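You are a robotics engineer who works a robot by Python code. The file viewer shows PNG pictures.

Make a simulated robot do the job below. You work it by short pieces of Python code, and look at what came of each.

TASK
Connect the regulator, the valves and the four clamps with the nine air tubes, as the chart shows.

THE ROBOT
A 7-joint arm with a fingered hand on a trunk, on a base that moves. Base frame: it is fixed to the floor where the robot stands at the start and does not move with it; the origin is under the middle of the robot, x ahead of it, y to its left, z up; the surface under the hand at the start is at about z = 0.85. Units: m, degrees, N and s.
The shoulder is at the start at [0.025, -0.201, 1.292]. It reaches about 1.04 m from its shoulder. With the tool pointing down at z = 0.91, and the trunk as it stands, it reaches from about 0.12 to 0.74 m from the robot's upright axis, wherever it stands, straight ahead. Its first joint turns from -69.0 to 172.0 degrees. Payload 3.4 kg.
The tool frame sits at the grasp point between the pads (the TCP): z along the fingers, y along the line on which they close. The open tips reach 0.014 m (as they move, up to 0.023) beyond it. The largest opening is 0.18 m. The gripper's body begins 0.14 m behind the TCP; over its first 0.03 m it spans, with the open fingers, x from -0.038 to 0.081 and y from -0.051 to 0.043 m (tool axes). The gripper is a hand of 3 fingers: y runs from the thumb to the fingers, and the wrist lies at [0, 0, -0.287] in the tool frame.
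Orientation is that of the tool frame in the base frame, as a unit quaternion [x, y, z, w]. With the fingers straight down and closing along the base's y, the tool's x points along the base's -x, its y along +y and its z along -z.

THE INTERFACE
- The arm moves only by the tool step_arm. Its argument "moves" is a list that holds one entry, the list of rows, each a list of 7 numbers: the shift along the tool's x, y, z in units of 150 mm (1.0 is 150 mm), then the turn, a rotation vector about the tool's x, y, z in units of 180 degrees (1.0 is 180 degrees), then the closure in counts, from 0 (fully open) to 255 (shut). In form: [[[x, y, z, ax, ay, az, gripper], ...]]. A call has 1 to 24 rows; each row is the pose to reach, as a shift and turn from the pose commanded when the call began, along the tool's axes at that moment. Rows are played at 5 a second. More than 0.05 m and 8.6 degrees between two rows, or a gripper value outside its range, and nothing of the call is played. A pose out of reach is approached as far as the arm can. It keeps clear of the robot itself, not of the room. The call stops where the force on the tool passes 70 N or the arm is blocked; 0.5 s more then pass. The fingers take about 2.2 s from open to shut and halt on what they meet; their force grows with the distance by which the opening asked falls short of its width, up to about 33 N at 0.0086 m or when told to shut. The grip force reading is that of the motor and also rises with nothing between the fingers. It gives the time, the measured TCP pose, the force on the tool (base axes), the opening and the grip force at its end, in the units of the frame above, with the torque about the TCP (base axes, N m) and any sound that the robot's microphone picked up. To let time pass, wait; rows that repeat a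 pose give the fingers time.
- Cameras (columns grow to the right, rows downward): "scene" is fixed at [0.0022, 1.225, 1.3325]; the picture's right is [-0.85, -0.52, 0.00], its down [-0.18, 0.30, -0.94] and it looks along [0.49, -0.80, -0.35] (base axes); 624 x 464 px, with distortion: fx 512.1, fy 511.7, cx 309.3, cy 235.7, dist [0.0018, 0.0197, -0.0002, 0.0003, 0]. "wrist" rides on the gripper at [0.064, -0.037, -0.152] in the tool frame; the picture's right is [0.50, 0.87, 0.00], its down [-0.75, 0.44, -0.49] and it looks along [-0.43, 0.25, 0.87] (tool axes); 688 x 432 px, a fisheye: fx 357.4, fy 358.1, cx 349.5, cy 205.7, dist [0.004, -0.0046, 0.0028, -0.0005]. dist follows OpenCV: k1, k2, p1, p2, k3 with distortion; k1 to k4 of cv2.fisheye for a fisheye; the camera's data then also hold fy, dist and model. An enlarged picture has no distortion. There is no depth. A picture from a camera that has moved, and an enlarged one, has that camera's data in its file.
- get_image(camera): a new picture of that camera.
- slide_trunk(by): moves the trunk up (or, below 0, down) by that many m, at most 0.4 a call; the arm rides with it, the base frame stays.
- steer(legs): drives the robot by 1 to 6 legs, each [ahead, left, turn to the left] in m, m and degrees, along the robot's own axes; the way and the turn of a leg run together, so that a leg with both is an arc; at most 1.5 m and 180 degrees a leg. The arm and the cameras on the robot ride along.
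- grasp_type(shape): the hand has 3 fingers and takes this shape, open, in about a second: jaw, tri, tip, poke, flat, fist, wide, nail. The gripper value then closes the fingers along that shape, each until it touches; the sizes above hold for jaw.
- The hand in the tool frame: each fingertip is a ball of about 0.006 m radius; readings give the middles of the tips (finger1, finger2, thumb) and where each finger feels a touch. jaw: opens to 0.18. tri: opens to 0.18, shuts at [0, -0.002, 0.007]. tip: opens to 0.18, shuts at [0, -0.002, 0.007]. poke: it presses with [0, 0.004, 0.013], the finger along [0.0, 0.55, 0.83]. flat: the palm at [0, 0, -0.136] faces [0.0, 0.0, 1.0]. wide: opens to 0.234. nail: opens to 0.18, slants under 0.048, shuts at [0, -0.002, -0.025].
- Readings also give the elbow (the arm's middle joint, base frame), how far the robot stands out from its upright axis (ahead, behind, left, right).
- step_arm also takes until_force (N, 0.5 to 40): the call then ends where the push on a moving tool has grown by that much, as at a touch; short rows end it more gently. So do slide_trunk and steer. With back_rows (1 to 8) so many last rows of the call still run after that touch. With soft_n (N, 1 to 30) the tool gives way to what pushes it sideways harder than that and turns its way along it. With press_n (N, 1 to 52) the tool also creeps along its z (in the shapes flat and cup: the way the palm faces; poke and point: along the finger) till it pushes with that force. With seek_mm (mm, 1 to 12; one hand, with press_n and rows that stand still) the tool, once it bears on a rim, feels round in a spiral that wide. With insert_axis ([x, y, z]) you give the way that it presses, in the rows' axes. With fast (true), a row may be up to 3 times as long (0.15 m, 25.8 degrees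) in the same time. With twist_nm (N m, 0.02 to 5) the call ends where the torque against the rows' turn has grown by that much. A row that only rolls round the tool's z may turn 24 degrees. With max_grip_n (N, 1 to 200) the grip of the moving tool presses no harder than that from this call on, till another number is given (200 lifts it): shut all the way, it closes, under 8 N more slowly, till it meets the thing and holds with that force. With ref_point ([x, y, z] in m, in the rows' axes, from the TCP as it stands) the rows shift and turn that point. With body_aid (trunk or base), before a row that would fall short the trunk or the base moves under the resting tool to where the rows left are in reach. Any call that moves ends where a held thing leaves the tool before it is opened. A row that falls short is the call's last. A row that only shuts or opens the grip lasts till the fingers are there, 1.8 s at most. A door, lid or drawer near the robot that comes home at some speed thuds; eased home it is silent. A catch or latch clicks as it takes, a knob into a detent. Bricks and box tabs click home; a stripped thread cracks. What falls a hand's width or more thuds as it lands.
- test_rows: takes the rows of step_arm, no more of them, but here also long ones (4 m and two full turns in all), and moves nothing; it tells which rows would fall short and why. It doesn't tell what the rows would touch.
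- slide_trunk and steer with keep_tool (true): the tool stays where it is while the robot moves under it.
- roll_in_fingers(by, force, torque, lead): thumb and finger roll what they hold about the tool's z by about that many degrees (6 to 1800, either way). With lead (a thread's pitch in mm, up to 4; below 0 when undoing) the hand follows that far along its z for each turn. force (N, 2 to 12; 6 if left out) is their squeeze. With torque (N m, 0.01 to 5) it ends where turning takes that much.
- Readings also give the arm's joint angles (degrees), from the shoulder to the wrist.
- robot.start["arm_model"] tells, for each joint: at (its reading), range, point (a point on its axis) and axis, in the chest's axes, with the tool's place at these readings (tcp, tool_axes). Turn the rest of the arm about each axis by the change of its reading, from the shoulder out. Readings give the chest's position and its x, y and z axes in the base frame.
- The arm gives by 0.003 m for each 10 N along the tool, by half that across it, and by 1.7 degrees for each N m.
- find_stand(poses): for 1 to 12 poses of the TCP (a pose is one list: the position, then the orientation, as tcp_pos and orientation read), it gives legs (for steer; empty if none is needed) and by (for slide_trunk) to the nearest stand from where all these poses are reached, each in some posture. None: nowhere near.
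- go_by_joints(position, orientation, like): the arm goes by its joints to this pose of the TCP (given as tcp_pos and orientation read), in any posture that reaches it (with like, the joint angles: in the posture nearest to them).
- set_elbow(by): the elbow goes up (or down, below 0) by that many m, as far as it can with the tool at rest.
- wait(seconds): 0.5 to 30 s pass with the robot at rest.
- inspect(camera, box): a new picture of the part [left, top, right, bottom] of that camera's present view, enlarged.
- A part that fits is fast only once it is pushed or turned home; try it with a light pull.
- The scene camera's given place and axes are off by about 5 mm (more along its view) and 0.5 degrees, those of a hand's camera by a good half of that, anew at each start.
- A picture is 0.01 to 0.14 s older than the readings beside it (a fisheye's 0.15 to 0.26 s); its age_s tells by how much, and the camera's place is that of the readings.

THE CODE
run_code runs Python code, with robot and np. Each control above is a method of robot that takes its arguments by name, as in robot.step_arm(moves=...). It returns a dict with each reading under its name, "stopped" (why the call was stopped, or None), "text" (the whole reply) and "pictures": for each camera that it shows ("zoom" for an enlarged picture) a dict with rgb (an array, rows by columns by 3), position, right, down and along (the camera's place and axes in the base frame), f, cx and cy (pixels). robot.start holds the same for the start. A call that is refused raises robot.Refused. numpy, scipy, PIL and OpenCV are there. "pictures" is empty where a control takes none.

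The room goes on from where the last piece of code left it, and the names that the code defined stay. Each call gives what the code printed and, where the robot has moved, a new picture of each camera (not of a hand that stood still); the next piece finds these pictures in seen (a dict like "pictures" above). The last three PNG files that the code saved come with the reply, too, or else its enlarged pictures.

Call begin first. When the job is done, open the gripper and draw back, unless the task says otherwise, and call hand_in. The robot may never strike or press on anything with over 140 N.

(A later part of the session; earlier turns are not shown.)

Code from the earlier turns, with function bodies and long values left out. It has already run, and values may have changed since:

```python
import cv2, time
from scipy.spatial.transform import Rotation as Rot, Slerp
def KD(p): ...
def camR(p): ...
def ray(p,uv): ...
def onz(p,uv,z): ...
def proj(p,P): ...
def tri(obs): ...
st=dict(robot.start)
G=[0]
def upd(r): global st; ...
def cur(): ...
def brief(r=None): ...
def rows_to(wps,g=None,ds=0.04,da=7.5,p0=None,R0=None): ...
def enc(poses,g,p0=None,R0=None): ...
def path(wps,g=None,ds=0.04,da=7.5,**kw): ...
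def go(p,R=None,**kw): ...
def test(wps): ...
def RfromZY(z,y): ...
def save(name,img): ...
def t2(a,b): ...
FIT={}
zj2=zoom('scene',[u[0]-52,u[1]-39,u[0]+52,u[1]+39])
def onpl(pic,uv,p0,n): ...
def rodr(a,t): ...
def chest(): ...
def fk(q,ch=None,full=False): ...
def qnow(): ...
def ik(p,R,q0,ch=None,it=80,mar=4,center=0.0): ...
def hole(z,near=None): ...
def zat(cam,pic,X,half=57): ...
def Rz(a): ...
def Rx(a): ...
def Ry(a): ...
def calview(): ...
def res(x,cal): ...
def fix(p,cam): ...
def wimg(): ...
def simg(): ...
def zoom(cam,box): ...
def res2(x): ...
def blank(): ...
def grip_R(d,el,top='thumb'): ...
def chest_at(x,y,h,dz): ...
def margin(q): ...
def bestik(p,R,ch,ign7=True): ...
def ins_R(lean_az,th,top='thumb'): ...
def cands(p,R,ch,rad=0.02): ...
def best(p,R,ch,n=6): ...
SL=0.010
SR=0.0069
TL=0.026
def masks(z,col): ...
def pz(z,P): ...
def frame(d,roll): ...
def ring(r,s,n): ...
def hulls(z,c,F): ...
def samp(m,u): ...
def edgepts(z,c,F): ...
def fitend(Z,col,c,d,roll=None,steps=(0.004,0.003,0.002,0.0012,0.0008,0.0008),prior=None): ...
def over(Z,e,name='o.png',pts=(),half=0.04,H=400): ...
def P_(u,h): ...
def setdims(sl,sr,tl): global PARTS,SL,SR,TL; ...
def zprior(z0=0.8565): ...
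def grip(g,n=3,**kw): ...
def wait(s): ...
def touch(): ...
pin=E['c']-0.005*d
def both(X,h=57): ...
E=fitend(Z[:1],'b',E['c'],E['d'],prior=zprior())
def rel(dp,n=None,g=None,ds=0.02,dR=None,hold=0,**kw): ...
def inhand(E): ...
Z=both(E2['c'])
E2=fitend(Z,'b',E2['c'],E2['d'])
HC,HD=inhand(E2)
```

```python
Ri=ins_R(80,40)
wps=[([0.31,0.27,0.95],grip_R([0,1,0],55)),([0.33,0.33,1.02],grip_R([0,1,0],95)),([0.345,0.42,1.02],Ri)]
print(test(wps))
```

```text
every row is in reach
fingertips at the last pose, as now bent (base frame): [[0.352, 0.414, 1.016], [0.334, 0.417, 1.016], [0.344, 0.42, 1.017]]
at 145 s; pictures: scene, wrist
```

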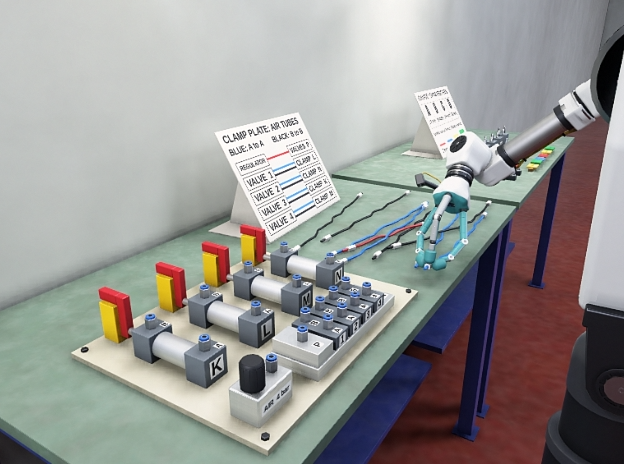

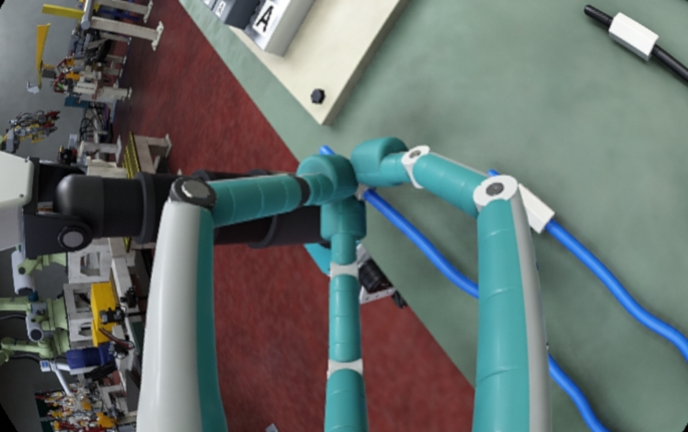

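```python
r=path(wps[:2],ds=0.015,da=4);brief();print(touch())
s_=simg();save('a.png',s_['rgb'])
r=path(wps[2:],ds=0.015,da=4);wait(0.5);brief();print(touch())
p,R=cur();Z=both(p+R.apply(HC));over(Z,None,H=600)
```

```text
t 148.6 pos [0.3289, 0.3306, 1.021] q [0.999, 0.003, 0.0, 0.043] F [-0.1, -0.2, 0.3] T [0.04, 0.01, -0.02] w 0.0112 ff 15.0 stop None J [54.6, 67.2, -43.8, 123.7, -98.3, 111.1, -41.2]
['fingertips: [[0.0095, 0.0013, 0.0061], [-0.0081, 0.0011, 0.006], [-0.0002, -0.0007, 0.0018]]', 'touch: [[0.0058, 0.0033, 0.0114], [-0.005, 0.0033, 0.0102], [-0.0004, -0.0011, 0.0055]]']
t 152.8 pos [0.3456, 0.4209, 1.0197] q [0.937, -0.081, -0.029, 0.338] F [-0.1, 0.5, -0.8] T [0.01, 0.01, -0.02] w 0.0107 ff 14.6 stop None J [96.5, 29.1, -106.1, 107.7, -91.0, 115.6, -2.5]
['mean force: [0.04, -0.18, -0.07]', 'fingertips: [[0.0095, 0.0013, 0.0061], [-0.0081, 0.0011, 0.006], [0.0, -0.0002, 0.0025]]', 'touch: [[0.0069, 0.0032, 0.0105], [-0.0057, 0.0019, 0.0089], [0.0002, 0.0014, 0.0064]]']
at 153 s; pictures: scene, wrist, a.png, o.png
```

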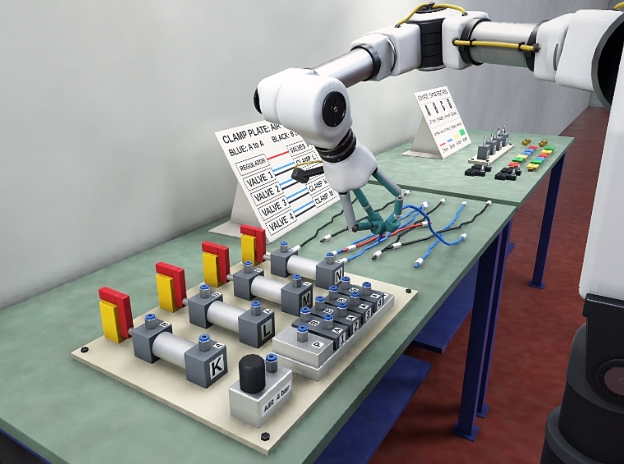

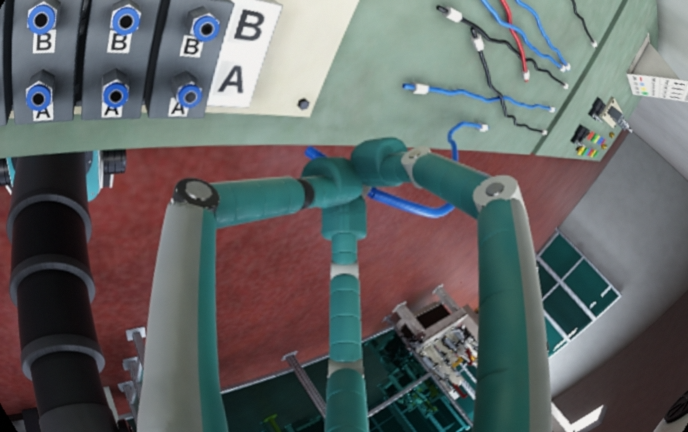

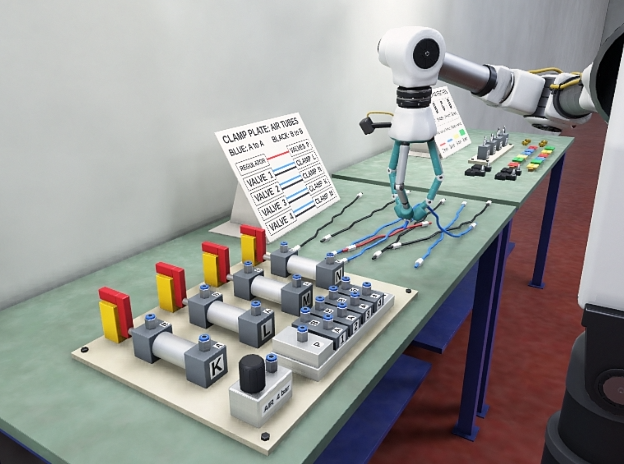

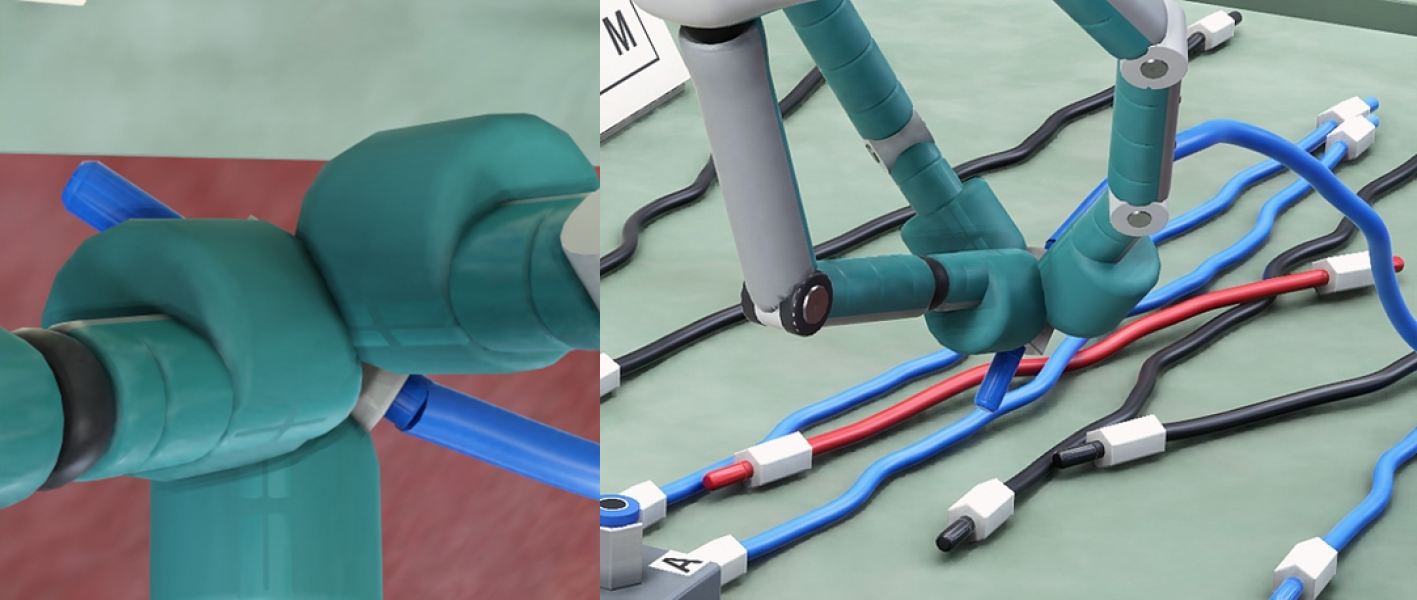

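```python
def U(z,x,y,H=600,x0=0): k=z['rgb'].shape[0]/H;return ((x-x0)*k,y*k)
t_,e=tri([(Z[0],U(Z[0],80,180)),(Z[1],U(Z[1],986,405,x0=600))]);print(t_,e)
c,e=tri([(Z[0],U(Z[0],395,397)),(Z[1],U(Z[1],1045,255,x0=600))]);print(c,e,np.linalg.norm(t_-c))
d=(t_-c)/np.linalg.norm(t_-c);print(d)
E2=fitend(Z,'b',t_-TL*d,d,steps=(0.0015,0.001,0.0008));HC,HD=inhand(E2);print(E2['d']);over(Z,E2,pts=[cur()[0]+cur()[1].apply(f) for f in st['fingertips']],H=500)
```

```text
[0.347  0.4292 0.9894] [np.float64(0.0007405156402510065), np.float64(0.0007405156402510269)]
[0.3428 0.4077 1.0208] [np.float64(1.8549546840993418e-05), np.float64(1.854954684064287e-05)] 0.03835134943102406
[ 0.1085  0.56   -0.8213]
in hand c [-0.0007  0.0002  0.0128] d [ 0.0191 -0.9818  0.1892] theta 79.1 tip [-0.0002 -0.0272  0.0181] score 0.22 [80, 43]
[ 0.128   0.6222 -0.7723]
at 153 s; pictures: o.png
```

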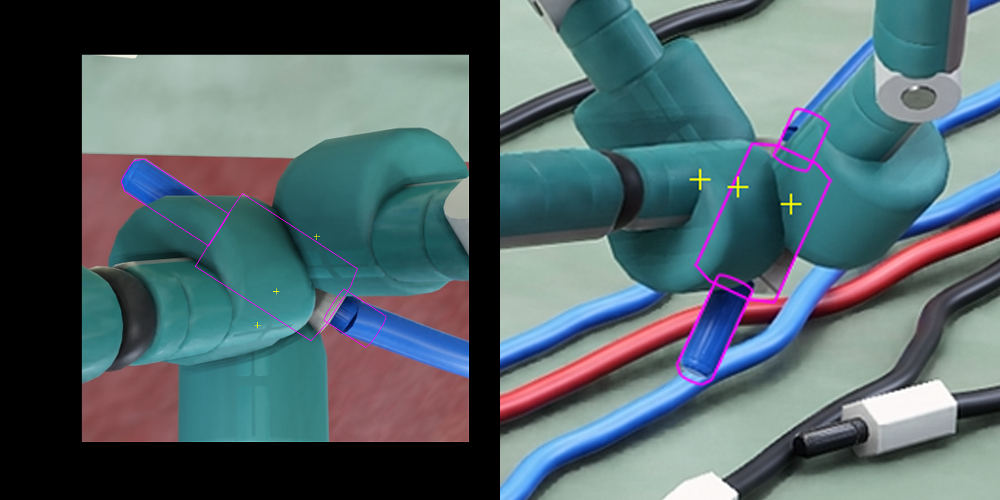

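```python
Rl=grip_R([0,1,0],80)
path([([0.33,0.34,1.02],grip_R([0,1,0],95)),([0.345,0.29,0.93],Rl),([0.365,0.262,0.885],Rl)],ds=0.015,da=4)
rel([0,0,-0.025],ds=0.002,until_force=1.5);brief();print(touch())
grip(211,4);rel([0,0,0.08]);brief()
zq=fix(zj2,'scene');p=np.array([0.3689,0.5613,1.0785]);R=Rot.from_quat([0,1,-0.001,0.003])
dr=R.apply([-0.866,0.5,0]);dz=R.apply([0,0,1]);nn=np.cross(dr,dz)
rr,zz_=np.meshgrid(np.linspace(-0.005,0.065,700),np.linspace(-0.045,0.025,700))
UV=pz(zq,p+rr[...,None]*dr+zz_[...,None]*dz).astype(np.float32);im=cv2.remap(zq['rgb'],UV[...,0],UV[...,1],cv2.INTER_CUBIC)
for k in range(50,700,100): cv2.line(im,(k,0),(k,699),(255,255,0),1);cv2.line(im,(0,k),(699,k),(255,255,0),1)
cv2.circle(im,(200,510),65,(255,0,255),1);save('a.png',im)
```

```text
STOP stopped in row 8: the held thing left the tool; the commanded pose is now the measured one
t 160.7 pos [0.3364, 0.3755, 0.9936] q [0.982, -0.039, -0.013, 0.184] F [-0.2, -0.2, 0.2] T [0.02, 0.02, 0.0] w 0.0066 ff 0.0 stop None J [95.4, 50.3, -102.9, 119.6, -97.3, 101.3, -16.5]
['fingertips: [[0.0078, 0.0051, 0.0065], [-0.0083, 0.004, 0.0064], [-0.0004, -0.0097, 0.0073]]']
t 163.5 pos [0.3367, 0.3764, 1.0746] q [0.982, -0.038, -0.014, 0.183] F [-0.1, -0.5, 0.4] T [0.03, 0.0, -0.03] w 0.0309 ff 0.0 stop None J [107.5, 50.5, -104.4, 120.0, -87.3, 104.3, -18.3]
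at 164 s; pictures: scene, wrist, a.png
```

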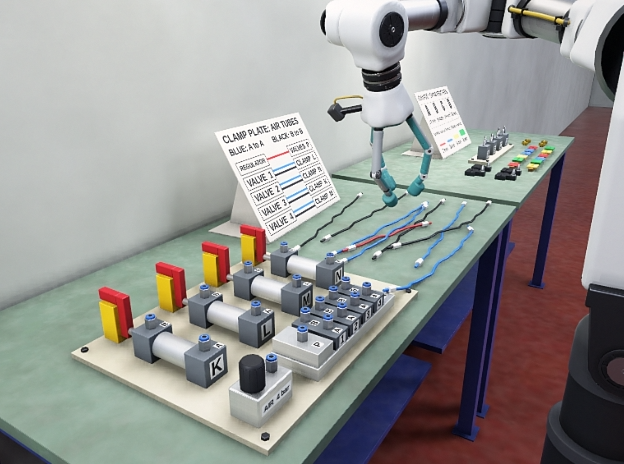

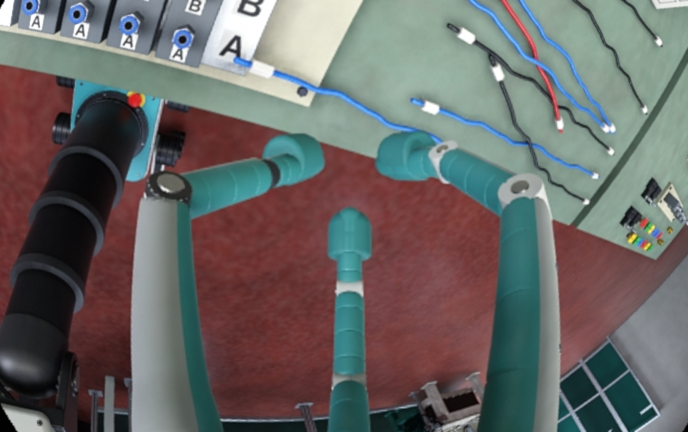

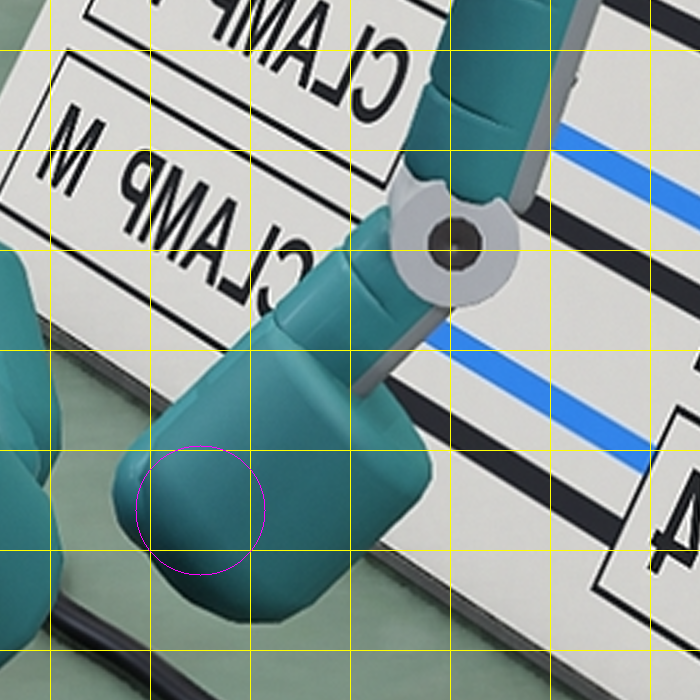

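```python
w=wimg();X=onz(w,(260,68),0.885);print(X)
Z=both(X);over(Z,None,H=600)
```

```text
[0.33   0.4019 0.885 ]
at 164 s; pictures: o.png
```

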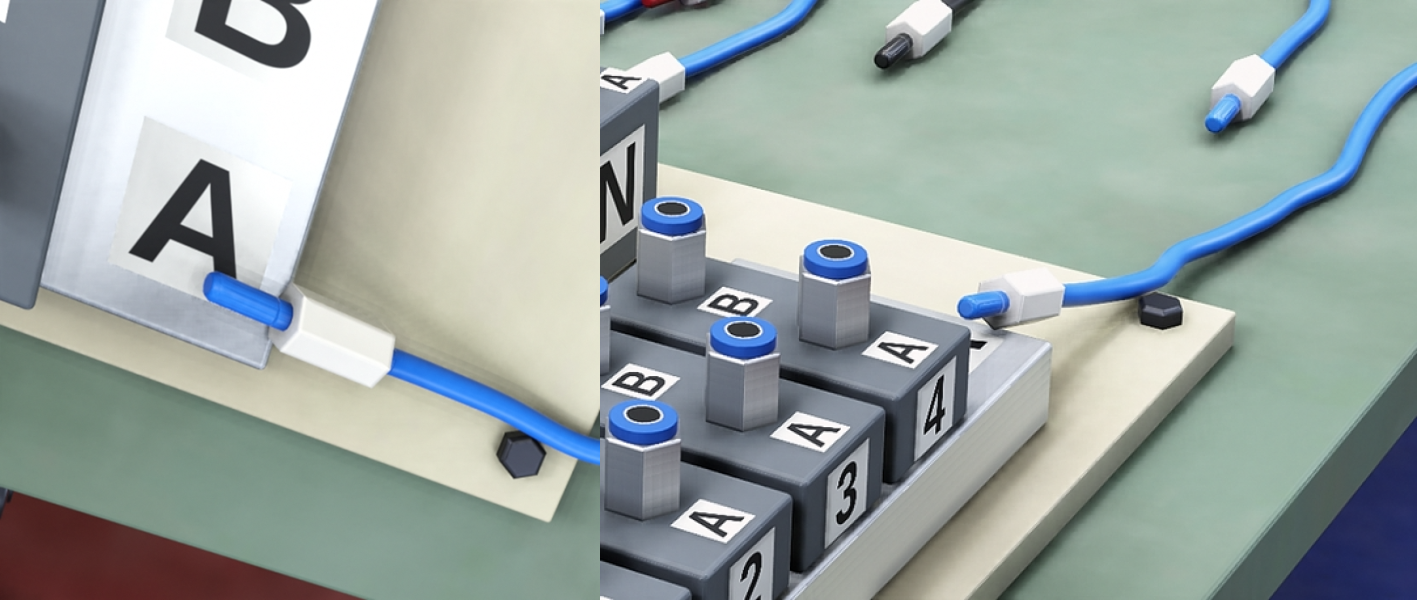

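```python
def click2(Z,a0,a1,b0,b1,H=600):
    t_,e=tri([(Z[0],U(Z[0],*a0,H)),(Z[1],U(Z[1],*a1,H,x0=H))]);c,e2=tri([(Z[0],U(Z[0],*b0,H)),(Z[1],U(Z[1],*b1,H,x0=H))]);print('clicks',t_,e[0],c,e2[0],np.linalg.norm(t_-c));return t_,c
t_,c=click2(Z,(208,285),(962,308),(333,336),(1025,296))
E=fitend(Z,'b',c,t_-c,steps=(0.002,0.001,0.0008));print(E);over(Z,E)
click2(Z,(265,368),(1051,343),(551,521),(1235,312))
```

```text
clicks [0.3328 0.428  0.8939] 0.00022136543840209664 [0.329  0.4006 0.8858] 0.001361300841718122 0.028817174277117993
{'c': array([0.3305, 0.4011, 0.8878]), 'd': array([0.0899, 0.9741, 0.2073]), 'F': array([[-0.6679, -0.7388,  0.0899],
       [ 0.2134, -0.0743,  0.9741],
       [-0.713 ,  0.6698,  0.2073]]), 'tip': array([0.333 , 0.4284, 0.8936]), 'score': np.float64(0.39247219125302385), 'n': [83, 29]}
clicks [0.3168 0.4113 0.8812] 0.00068937655786264 [0.2984 0.3307 0.8593] 0.00038649418249389394 0.08551261534851624
at 164 s; pictures: o.png
```

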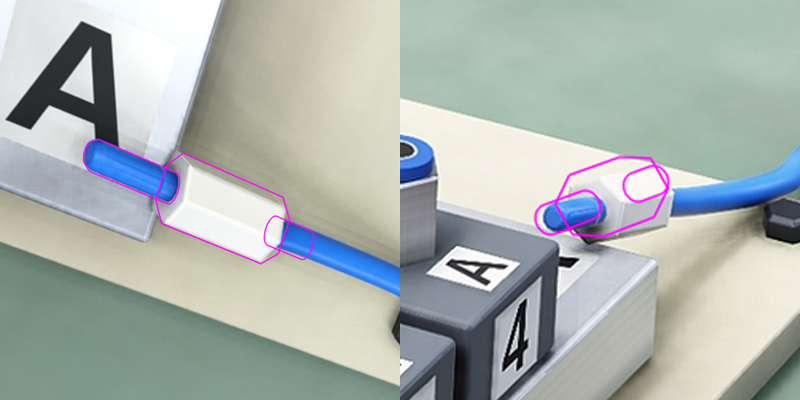

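```python
t_,b_=click2(Z,(208,285),(962,308),(385,360),(1060,296))
d=(t_-b_)/np.linalg.norm(t_-b_);c=t_-TL*d
E=fitend(Z,'b',c,d,steps=(0.0015,0.001,0.0008));print(E['c'],E['d'],c,d);over(Z,E,'o1.png')
c=(c+E['c'])/2;d=E['d']
Rg=grip_R(d,36);print(Rg.apply([0,0,1]))
pf=c-0.003*d-Rg.apply([0,0.0015,0.007]);print(pf)
wps=[([0.335,0.34,1.0],grip_R([0.1,1,0],60)),(pf+[0,-0.01,0.05],Rg),(pf,Rg)]
print(test(wps))
```

```text
clicks [0.3328 0.428  0.8939] 0.00022136543840209664 [0.326  0.3872 0.8805] 0.002213374498509436 0.043449334902226674
[0.3299 0.4015 0.8857] [0.1144 0.9528 0.2813] [0.3284 0.4017 0.8853] [0.1556 0.9388 0.3072]
[ 0.1122  0.935  -0.3365]
[0.3281 0.3927 0.8884]
every row is in reach
fingertips at the last pose, as now bent (base frame): [[0.347, 0.392, 0.875], [0.31, 0.397, 0.875], [0.33, 0.405, 0.906]]
at 164 s; pictures: scene, wrist, o1.png
```

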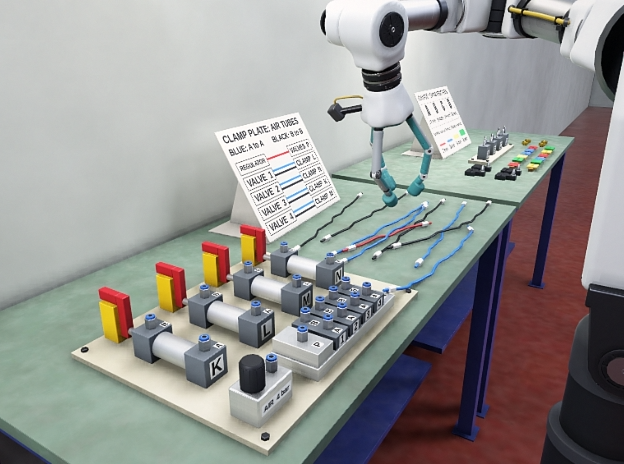

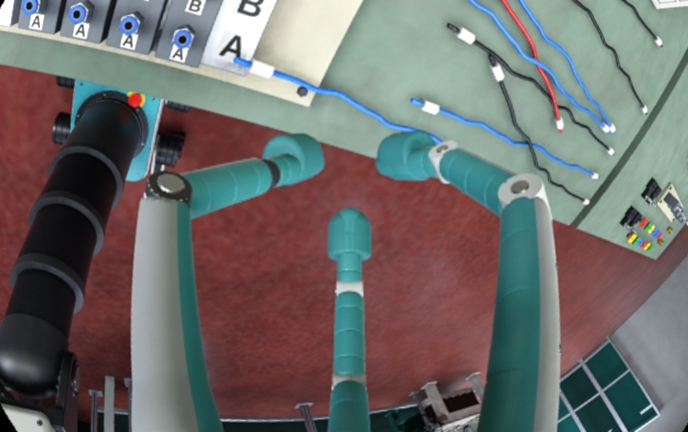

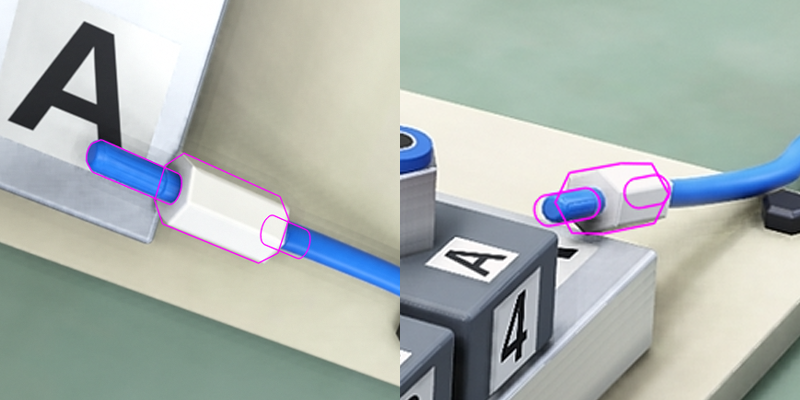

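```python
r=upd(robot.grasp_type(shape='tri'));G[0]=0;grip(205)
path(wps[:2],ds=0.03,da=6);brief()
go(pf+[0,0,0.015],Rg);go(pf,Rg,ds=0.003,until_force=3);wait(0.5);brief();print(touch())
Z=both(c);E=fitend(Z,'b',c,d,steps=(0.002,0.001,0.0008));inhand(E);over(Z,E,pts=[cur()[0]+cur()[1].apply(f) for f in st['fingertips']],H=500)
```

```text
t 171.2 pos [0.3277, 0.382, 0.9387] q [0.816, -0.05, 0.034, -0.575] F [0.2, 0.0, -0.2] T [-0.01, 0.03, -0.02] w 0.0355 ff 0.0 stop None J [70.2, 84.9, -122.4, 102.2, -5.3, 53.7, -138.6]
t 174.4 pos [0.3292, 0.3925, 0.8882] q [0.816, -0.047, 0.036, -0.574] F [0.0, 0.3, 0.0] T [0.03, 0.0, -0.03] w 0.0355 ff 0.1 stop None J [64.1, 79.4, -122.6, 98.5, 0.9, 51.8, -147.2]
['mean force: [0.12, 0.26, 0.16]', 'fingertips: [[0.0212, 0.0122, 0.0063], [-0.0203, 0.0113, 0.007], [0.0005, -0.0242, 0.0068]]']
in hand c [-0.0004 -0.0004  0.009 ] d [-0.0016 -0.621   0.7838] theta 38.4 tip [-0.0005 -0.0178  0.0309] score 0.39 [94, 28]
at 174 s; pictures: scene, wrist, o.png
```

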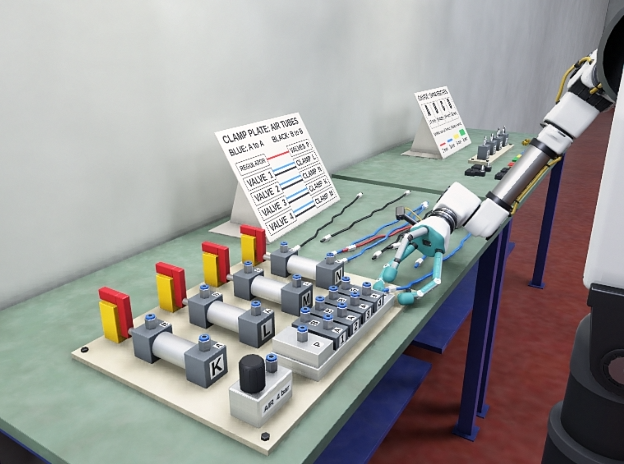

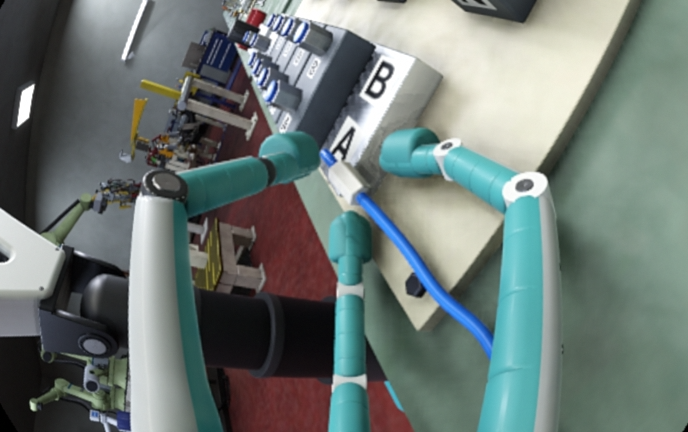

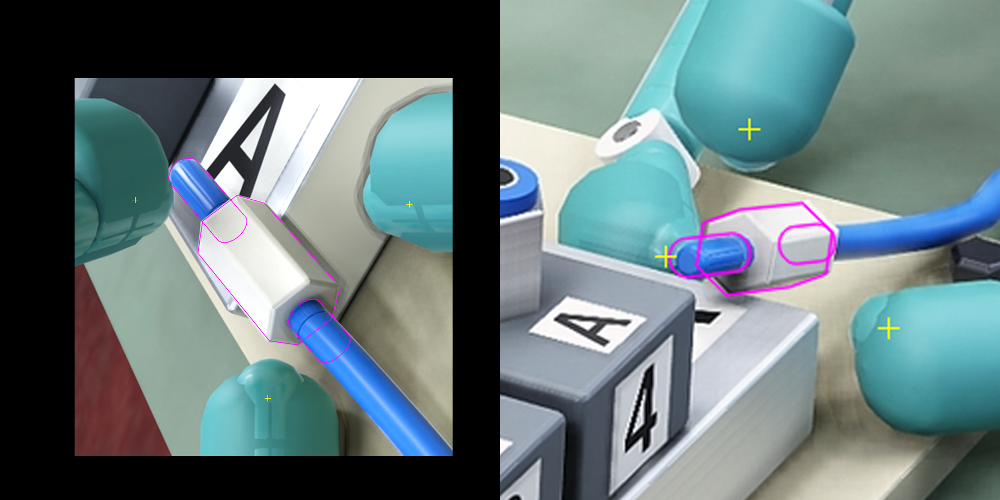

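```python
rel([0,-0.002,0])
for g in [222,232,242,250]:
    grip(g,4,max_grip_n=15);print(g,st['gripper_width'],st['finger_force'],touch())
rel([0,-0.003,0.02],ds=0.005,hold=2);print(touch())
p,R=cur();Z=both(p+R.apply([0,0,0.009]));over(Z,None,pts=[cur()[0]+cur()[1].apply(f) for f in st['fingertips']],H=600)
```

```text
222 0.0242 0.1 ['mean force: [-0.13, -0.01, 0.1]', 'fingertips: [[0.0164, 0.0101, 0.0081], [-0.0146, 0.009, 0.0072], [-0.0006, -0.0173, 0.0072]]']
232 0.0169 3.6 ['mean force: [-0.19, -0.19, 0.52]', 'fingertips: [[0.0101, 0.0048, 0.006], [-0.009, 0.005, 0.0058], [0.0002, -0.0121, 0.0059]]', 'touch: [[0.0063, 0.0026, 0.0046], [-0.0049, 0.0027, 0.0052], [-0.0004, -0.0076, 0.0071]]']
242 0.0169 15.3 ['mean force: [0.36, 0.11, 1.64]', 'fingertips: [[0.0092, 0.005, 0.0063], [-0.008, 0.0042, 0.0065], [0.0005, -0.0111, 0.0053]]', 'touch: [[0.0065, 0.0021, 0.0052], [-0.005, 0.003, 0.005], [-0.0004, -0.0068, 0.0052]]']
250 0.0169 15.3 ['mean force: [-0.17, 0.4, 1.57]', 'fingertips: [[0.0092, 0.005, 0.0063], [-0.008, 0.0042, 0.0065], [0.0005, -0.0111, 0.0053]]', 'touch: [[0.0057, 0.0032, 0.0046], [-0.005, 0.0028, 0.0049], [0.0003, -0.0071, 0.0058]]']
['mean force: [0.05, 0.31, -0.63]', 'fingertips: [[0.0092, 0.005, 0.0063], [-0.008, 0.0042, 0.0065], [-0.0004, -0.0101, 0.0048]]', 'touch: [[0.0069, 0.0031, 0.0051], [-0.0051, 0.0035, 0.0046], [-0.0002, -0.0064, 0.0061]]']
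at 182 s; pictures: scene, wrist, o.png
```

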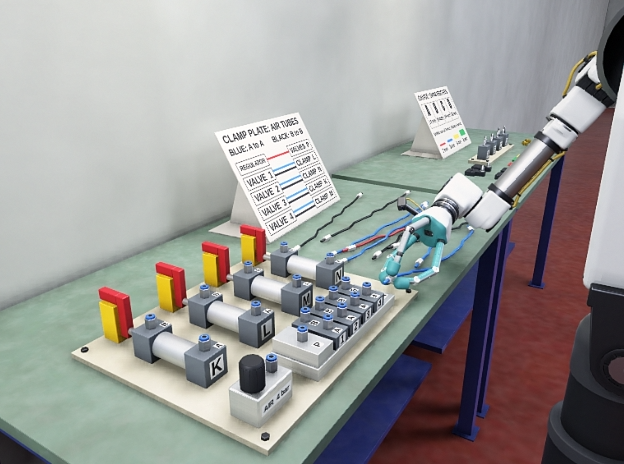

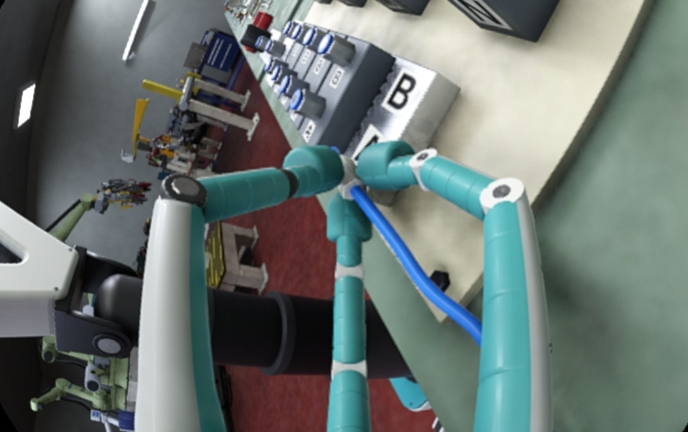

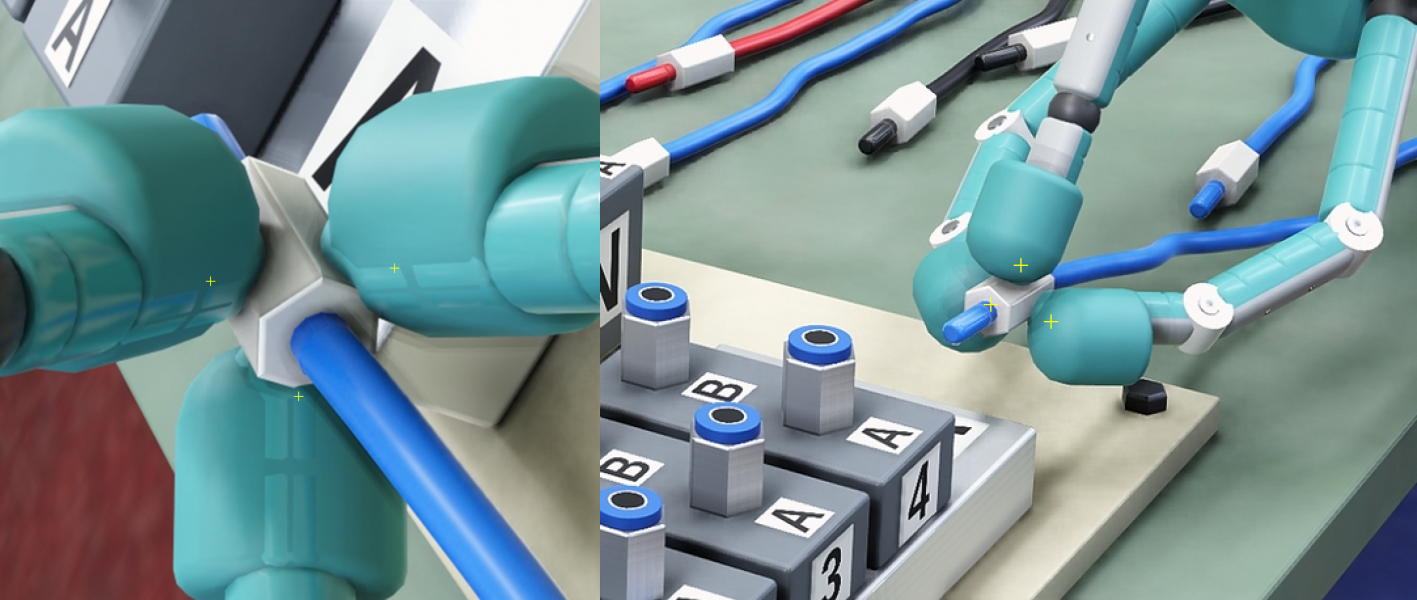

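```python
ims=[]
for z in Z:
    wh,tb,te=masks(z,'b');m=np.zeros(wh.shape+(3,),np.uint8);m[te]=(0,120,120);m[wh]=255;m[tb]=(0,0,255);ims.append(cv2.resize(m,(int(m.shape[1]*600/m.shape[0]),600)))
save('a.png',np.hstack(ims))
for (x,y) in [(1010,310),(1030,290),(1025,310),(975,300),(900,320),(960,390),(900,110),(880,105),(800,200)]:
    u=U(Z[1],x,y,x0=600);print((x,y),Z[1]['rgb'][int(u[1]),int(u[0])])
for (x,y) in [(290,220),(270,260),(280,340),(340,280),(340,130),(450,380)]:
    u=U(Z[0],x,y);print((x,y),Z[0]['rgb'][int(u[1]),int(u[0])])
```

```text
(1010, 310) [204 208 213]
(1030, 290) [141 143 147]
(1025, 310) [133 142 150]
(975, 300) [202 202 210]
(900, 320) [227 223 206]
(960, 390) [214 210 192]
(900, 110) [251 247 246]
(880, 105) [246 251 245]
(800, 200) [166 184 169]
(290, 220) [145 155 147]
(270, 260) [55 58 56]
(280, 340) [156 165 181]
(340, 280) [65 78 73]
(340, 130) [243 244 243]
(450, 380) [148 149 134]
at 182 s; pictures: a.png
```

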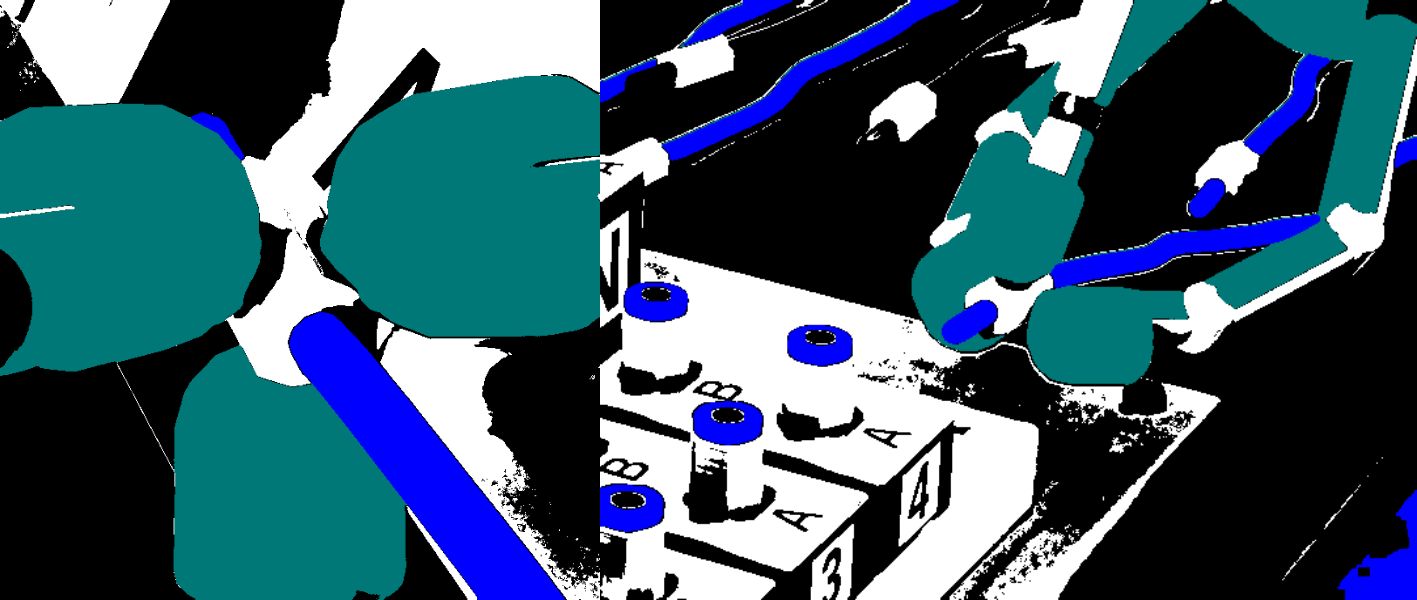

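```python
def prep(z,col):
    if z.get('_c')==col: return z
    im=cv2.GaussianBlur(z['rgb'].astype(np.float32),(0,0),1.2)
    z['_gx']=cv2.Sobel(im,cv2.CV_32F,1,0)/8;z['_gy']=cv2.Sobel(im,cv2.CV_32F,0,1)/8
    wh,tb,te=masks(z,col);z['_te']=te.astype(np.float32);z['_ted']=cv2.dilate(te.astype(np.uint8),np.ones((7,7),np.uint8)).astype(np.float32);z['_tb']=tb.astype(np.float32);z['_c']=col;return z
def inpoly(u,Q,m=0):
    a=u;b=np.roll(u,-1,0);t=b-a;L=np.linalg.norm(t,axis=1);k=L>1e-6;a,t,L=a[k],t[k],L[k]
    n=np.c_[t[:,1],-t[:,0]]/L[:,None]
    if ((a-u.mean(0))*n).sum()<0:n=-n
    return (((Q[:,None]-a)*n).sum(2)<m).all(1)
def edges2(z,c,F):
    o=F.T@(z['position']-c);H=hulls(z,c,F);sc=z['f']/((c-z['position'])@z['along'])
    A=ring(SR,-SL,6);Bq=ring(SR,SL,6);out=[]
    sv=[((A[i]+A[(i+1)%6])[:2]@(o[:2]-A[i][:2]))>0 for i in range(6)];fv=o[2]>SL;rv=o[2]<-SL
    segs=[]
    for i in range(6):
        j=(i+1)%6
        if sv[i] or sv[i-1]:segs.append((A[i],Bq[i]))
        if sv[i] or rv:segs.append((A[i],A[j]))
        if sv[i] or fv:segs.append((Bq[i],Bq[j]))
    near=1 if o[2]>0 else 2
    for a,b in segs:
        ua,ub=pz(z,c+np.array([a,b])@F.T);ln=np.linalg.norm(ub-ua);m=int(ln/sc/0.0007)
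        if m<2:continue
        t=((np.arange(m)+.5)/m)[:,None];u=ua+(ub-ua)*t;n=np.array([ub[1]-ua[1],ua[0]-ub[0]])/ln
        k=~inpoly(H[near][0],u,3);out.append(np.c_[np.zeros(m),u,np.tile(n,(m,1)),a+(b-a)*t][k])
    for k in(1,2):
        u,P=H[k];cen=u.mean(0);u2=np.r_[u,u[:1]];P2=np.r_[P,P[:1]];s=np.r_[0,np.cumsum(np.linalg.norm(np.diff(u2,axis=0),axis=1))]
        t=np.arange(0.5,s[-1]/sc/0.0005)*sc*0.0005;i=np.clip(np.searchsorted(s,t)-1,0,len(u)-1);f=((t-s[i])/np.maximum(s[i+1]-s[i],1e-9))[:,None]
        q=u2[i]+(u2[i+1]-u2[i])*f;X=P2[i]+(P2[i+1]-P2[i])*f;e=u2[i+1]-u2[i];n=np.c_[e[:,1],-e[:,0]];n/=np.linalg.norm(n,axis=1)[:,None]+1e-9;n*=np.sign(((q-cen)*n).sum(1))[:,None]
        ok=np.ones(len(q),bool)
        if k==2: ok&=X[:,2]>-SL-0.0078
        if k!=near: ok&=~inpoly(H[0][0],q,2)
        out.append(np.c_[np.full(len(q),k),q,n,X][ok])
    return np.vstack(out),sc
def match(z,c,F,rng_,off):
    L,sc=edges2(z,c,F);K=int(rng_*sc)+2;t=np.arange(-K,K+1);n=L[:,None,3:5]
    Uu=(L[:,None,1:3]+off*sc+n*t[None,:,None]).astype(np.float32)
    gx=samp(z['_gx'],Uu);gy=samp(z['_gy'],Uu)
    gn=np.linalg.norm(gx*n[...,:1]+gy*n[...,1:],axis=2);gt=np.linalg.norm(-gx*n[...,1:]+gy*n[...,:1],axis=2)
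    g=np.maximum(gn-2*gt,0);pk=np.zeros_like(g,bool);pk[:,1:-1]=(gn[:,1:-1]>=gn[:,2:])&(gn[:,1:-1]>gn[:,:-2])
    v=g/(g+4)*pk
    tube=(samp(z['_tb'],Uu-3.5*n)-samp(z['_tb'],Uu+3.5*n)).clip(0,1);ted=samp(z['_ted'],Uu)
    anytb=np.maximum(samp(z['_tb'],Uu-3.5*n),samp(z['_tb'],Uu+3.5*n))
    v=np.where(L[:,:1]==0,v*(1-0.55*ted)*(1-0.7*anytb)*(1-np.minimum(samp(z['_te'],Uu-4*n),samp(z['_te'],Uu+4*n))),v*tube*(1-0.4*ted)*1.3)
    j=(v*np.exp(-0.7*(t/K)**2)).argmax(1);I=np.arange(len(L));w=v[I,j];ok=w>0.2
    a,b_,c_=gn[I,np.maximum(j-1,0)],gn[I,j],gn[I,np.minimum(j+1,2*K)];sub=np.clip(0.5*(a-c_)/np.minimum(a-2*b_+c_,-1e-6),-.5,.5)
    return z,L[ok,5:8],(Uu[I,j]+L[:,3:5]*sub[:,None])[ok],L[ok,3:5],sc,w[ok]
def fit1(Z,c,F,steps,prior,offs=None):
    c=c.copy();c0=c.copy();d0=F[:,2].copy();nv=len(Z);offs=np.zeros((nv,2)) if offs is None else offs.copy()
    for rng_ in steps:
        O=[match(z,c,F,rng_,o) for z,o in zip(Z,offs)]
        def f(x):
            F2=Rot.from_rotvec(x[3:6]).as_matrix()@F;c2=c+x[:3];of=offs+x[6:].reshape(-1,2)
            r=[(((pz(z,c2+X@F2.T)-u)/sc+o)*n).sum(1) for (z,X,u,n,sc,w),o in zip(O,of)]
            return np.concatenate(r),np.concatenate([(c2-c0)*0.03,(F2[:,2]-d0)*0.0005,x[3:6]*0.0005,of.ravel()*1.0]+([prior(c2,F2[:,2])] if prior else []))
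        W=np.concatenate([o[5] for o in O]);x=np.zeros(6+2*nv);hs=np.r_[[1e-5]*3,[1e-3]*3,[1e-5]*2*nv]
        r0,p0=f(x);J=np.array([np.concatenate(f(np.eye(len(x))[i]*hs[i]))-np.r_[r0,p0] for i in range(len(x))]).T/hs
        for it in range(4):
            r=r0+J[:len(r0)]@x;w=np.r_[W/(1+(r/(rng_/4))**2),np.ones(len(p0))];x=-np.linalg.solve(J.T@(J*w[:,None]),J.T@(w*np.r_[r0,p0]))
        r=f(x)[0];F=Rot.from_rotvec(x[3:6]).as_matrix()@F;c=c+x[:3];offs=offs+x[6:].reshape(-1,2)
    sc=(W*np.exp(-(r/0.00018)**2));ii=np.cumsum([0]+[len(o[5]) for o in O])
    return dict(c=c,d=F[:,2],F=F,tip=c+TL*F[:,2],score=sc.sum()-2*((offs/0.001)**2).sum(),n=[round(sc[a:b].sum()) for a,b in zip(ii,ii[1:])],offs=offs)
def fitend(Z,col,c,d,prior=None,sp=0.002,sa=6,ns=18,seed=0):
    for z in Z:prep(z,col)
    rg=np.random.default_rng(seed);d=np.array(d,float)/np.linalg.norm(d);c=np.array(c,float);o=[]
    for i in range(ns):
        k=0 if i<3 else 1;dd=d+k*rg.normal(size=3)*np.radians(sa);dd/=np.linalg.norm(dd)
        try:o.append(fit1(Z,c+k*rg.normal(size=3)*sp,frame(dd,i%3*0.35),(0.003,0.002,0.0015,0.001,0.0007),prior))
        except Exception as ex: err=ex
    b=max(o,key=lambda e:e['score'])
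    for i in range(8):
        e=fit1(Z,b['c']+rg.normal(size=3)*0.0007,Rot.from_rotvec(rg.normal(size=3)*0.03+b['d']*rg.normal()*0.2).as_matrix()@b['F'],(0.0015,0.001,0.0007,0.0005,0.0007),prior,b['offs'])
        if e['score']>b['score']:b=e
    return b
def over(Z,e,name='o.png',pts=(),half=0.035,H=400):
    ims=[]
    for i,z in enumerate(Z):
        im=z['rgb'].copy();M=np.array([[H/im.shape[0],0,0],[0,H/im.shape[0],0]]);W=int(im.shape[1]*H/im.shape[0])
        if e is not None and half:
            u=pz(z,e['c']+0.008*e['d']);h=half*z['f']/((e['c']-z['position'])@z['along'])
            M=np.array([[H/2/h,0,H/2-u[0]*H/2/h],[0,H/2/h,H/2-u[1]*H/2/h]]);W=H
        im=cv2.warpAffine(im,M,(W,H),flags=cv2.INTER_CUBIC)
        if e is not None:
            L,sc=edges2(z,e['c'],e['F']);o=e['offs'][i]*sc if len(e.get('offs',[]))>i else 0
            for u in (L[:,1:3]+o)@M[:,:2].T+M[:,2]: cv2.circle(im,tuple(int(a*16) for a in u),14,(255,0,255),-1,cv2.LINE_AA,4)
        for X in pts: cv2.drawMarker(im,tuple(int(a) for a in np.round(pz(z,X)@M[:,:2].T+M[:,2])),(255,255,0),cv2.MARKER_CROSS,10,1)
        ims.append(im)
    save(name,np.hstack(ims))
p,R=cur();t0=time.time()
E=fitend(Z,'b',p+R.apply([0,-0.001,0.010]),R.apply([0,-0.35,0.93]));HC,HD=inhand(E);print(E['offs'],time.time()-t0);over(Z,E,H=500)
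```

```text
in hand c [ 0.0014 -0.0033  0.01  ] d [-0.0151 -0.3814  0.9243] theta 22.4 tip [ 0.001  -0.0139  0.0358] score 111.51 [77, 36]
[[ 0.0001 -0.0004]
 [ 0.0004  0.0002]] 2.2203211784362793
at 182 s; pictures: o.png
```

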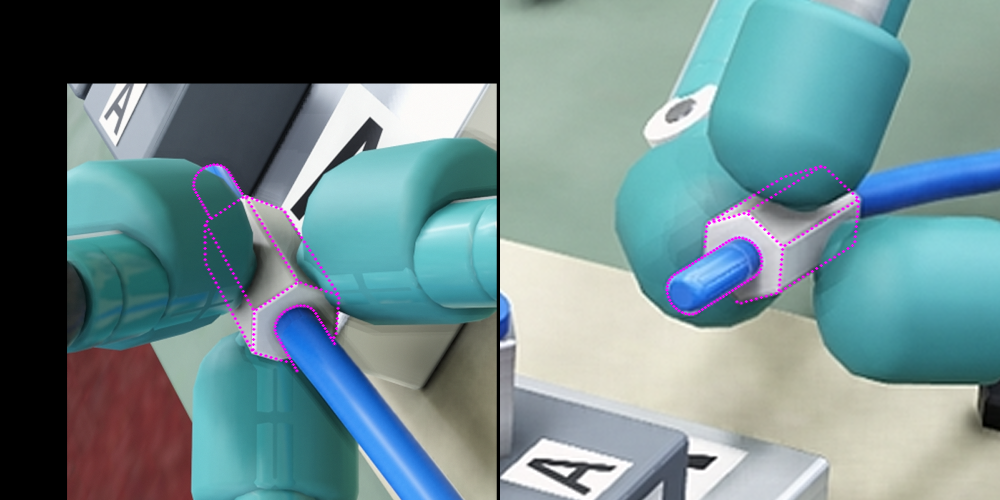

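```python
def plug_R(az,hd,top='thumb'):
    R0=ins_R(az,0,top);v=R0.apply(hd);ax=np.cross(v,[0,0,-1.]);s=np.linalg.norm(ax)
    return Rot.from_rotvec(ax/max(s,1e-9)*np.arctan2(s,-v[2]))*R0
def plug_pose(k,h,az,top='thumb'):
    R=plug_R(az,HD,top);return FIT[k]+[0,0,h]-R.apply(HC+TL*HD),R
def look(col,name='o.png',show=True,**kw):
    global Z,E,HC,HD
    p,R=cur();c=p+R.apply(HC);d=R.apply(HD);Z=both(c+0.01*d);E=fitend(Z,col,c,d,**kw);HC,HD=inhand(E)
    if show:over(Z,E,name)
    return E
grip(255,3,max_grip_n=25)
wps=[([0.33,0.39,0.96],grip_R([0.1,1,0],35)),([0.335,0.43,1.0],grip_R([0.1,1,0],75)),plug_pose('4A',0.03,75)]
print(test(wps)[:200]);path(wps,ds=0.015,da=4);wait(0.5);brief();print(touch())
look('b');print(E['tip']-FIT['4A'],E['d'])
```

```text
every row is in reach
fingertips at the last pose, as now bent (base frame): [[0.351, 0.468, 0.992], [0.334, 0.472, 0.991], [0.345, 0.483, 0.987]]
t 190.8 pos [0.343, 0.477, 0.9926] q [0.973, -0.127, -0.021, 0.193] F [0.0, 0.7, -0.2] T [0.05, -0.02, -0.01] w 0.0161 ff 25.0 stop None J [99.8, 31.6, -109.3, 110.5, -87.3, 96.4, 2.2]
['mean force: [0.28, -0.35, -0.02]', 'fingertips: [[0.0087, 0.0048, 0.0053], [-0.0071, 0.0044, 0.0051], [0.0, -0.0091, 0.0057]]', 'touch: [[0.0065, 0.004, 0.0055], [-0.0045, 0.0032, 0.0048], [-0.0002, -0.0055, 0.0047]]']
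in hand c [ 0.0012 -0.0003  0.0081] d [-0.0441 -0.2016  0.9785] theta 11.9 tip [-0.0001 -0.006   0.0355] score 105.51 [40, 67]
[-0.0031 -0.0062  0.0315] [-0.0824 -0.1707 -0.9819]
at 191 s; pictures: scene, wrist, o.png
```

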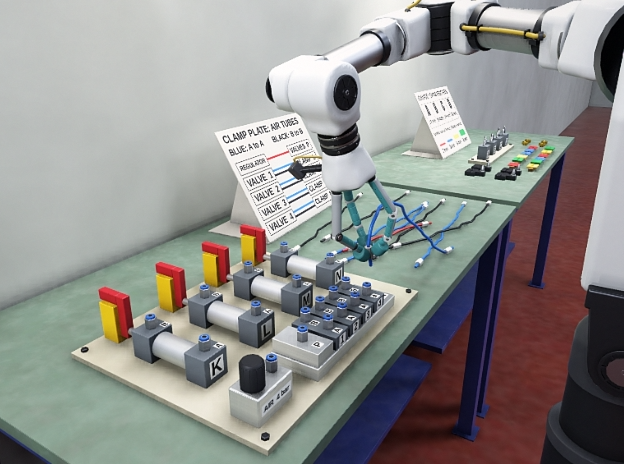

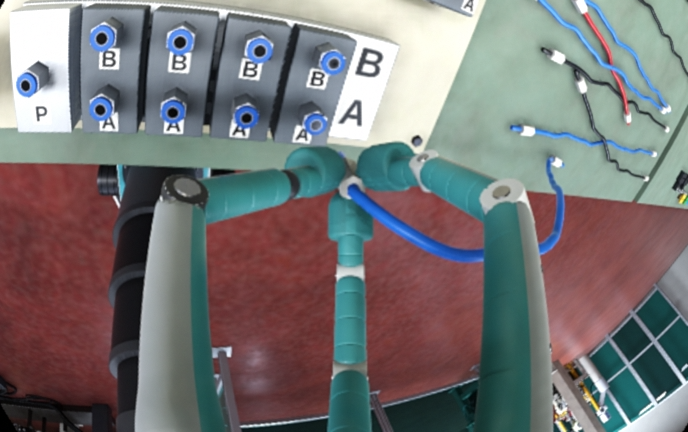

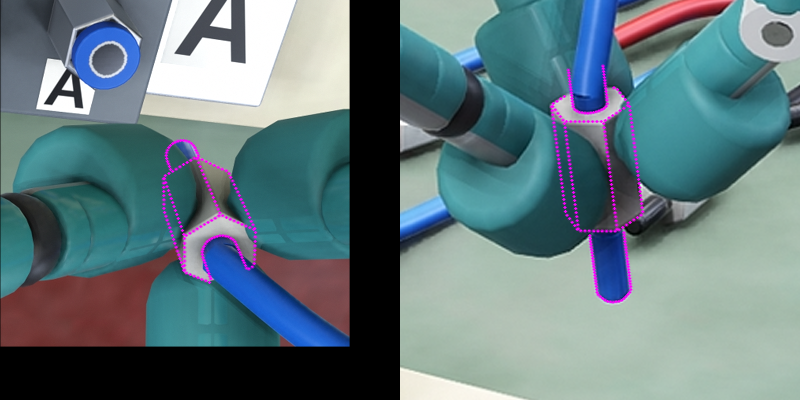

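```python
def align(k,h,frac=1.0,ds=0.008):
    p,R=cur();v=E['d'];ax=np.cross(v,[0,0,-1.]);s=np.linalg.norm(ax);dR=Rot.from_rotvec(frac*ax/max(s,1e-9)*np.arctan2(s,-v[2]))
    o=E['tip']-p;dp=FIT[k]+[0,0,h]-dR.apply(o)-p
    return rel(dp,dR=dR,ds=ds,hold=2)
def rep(k): print('tip-hole mm',np.round((E['tip']-FIT[k])*1000,1),'tilt',np.round(np.degrees(E['d'][:2]),1),'offs',np.round(E['offs'].ravel()*1000,1))
align('4A',0.010);look('b','o1.png');rep('4A')
align('4A',0.004);look('b',show=False);rep('4A');over(Z,E,'o2.png',pts=[FIT['4A']],H=500)
```

```text
in hand c [ 0.001  -0.0022  0.0088] d [-0.0355 -0.199   0.9794] theta 11.7 tip [-0.     -0.0077  0.0362] score 114.92 [36, 81]
tip-hole mm [ 0.2  0.1 10.4] tilt [ 0.4 -0.5] offs [-0.3 -0.6  0.6 -0.4]
in hand c [ 0.002  -0.0021  0.0096] d [-0.0372 -0.1926  0.9806] theta 11.3 tip [ 0.001  -0.0074  0.0371] score 121.23 [43, 80]
tip-hole mm [ 0.1 -0.5  4.1] tilt [-0.  -0.3] offs [-0.3 -0.5  0.6 -0.3]
at 193 s; pictures: scene, wrist, o1.png, o2.png
```

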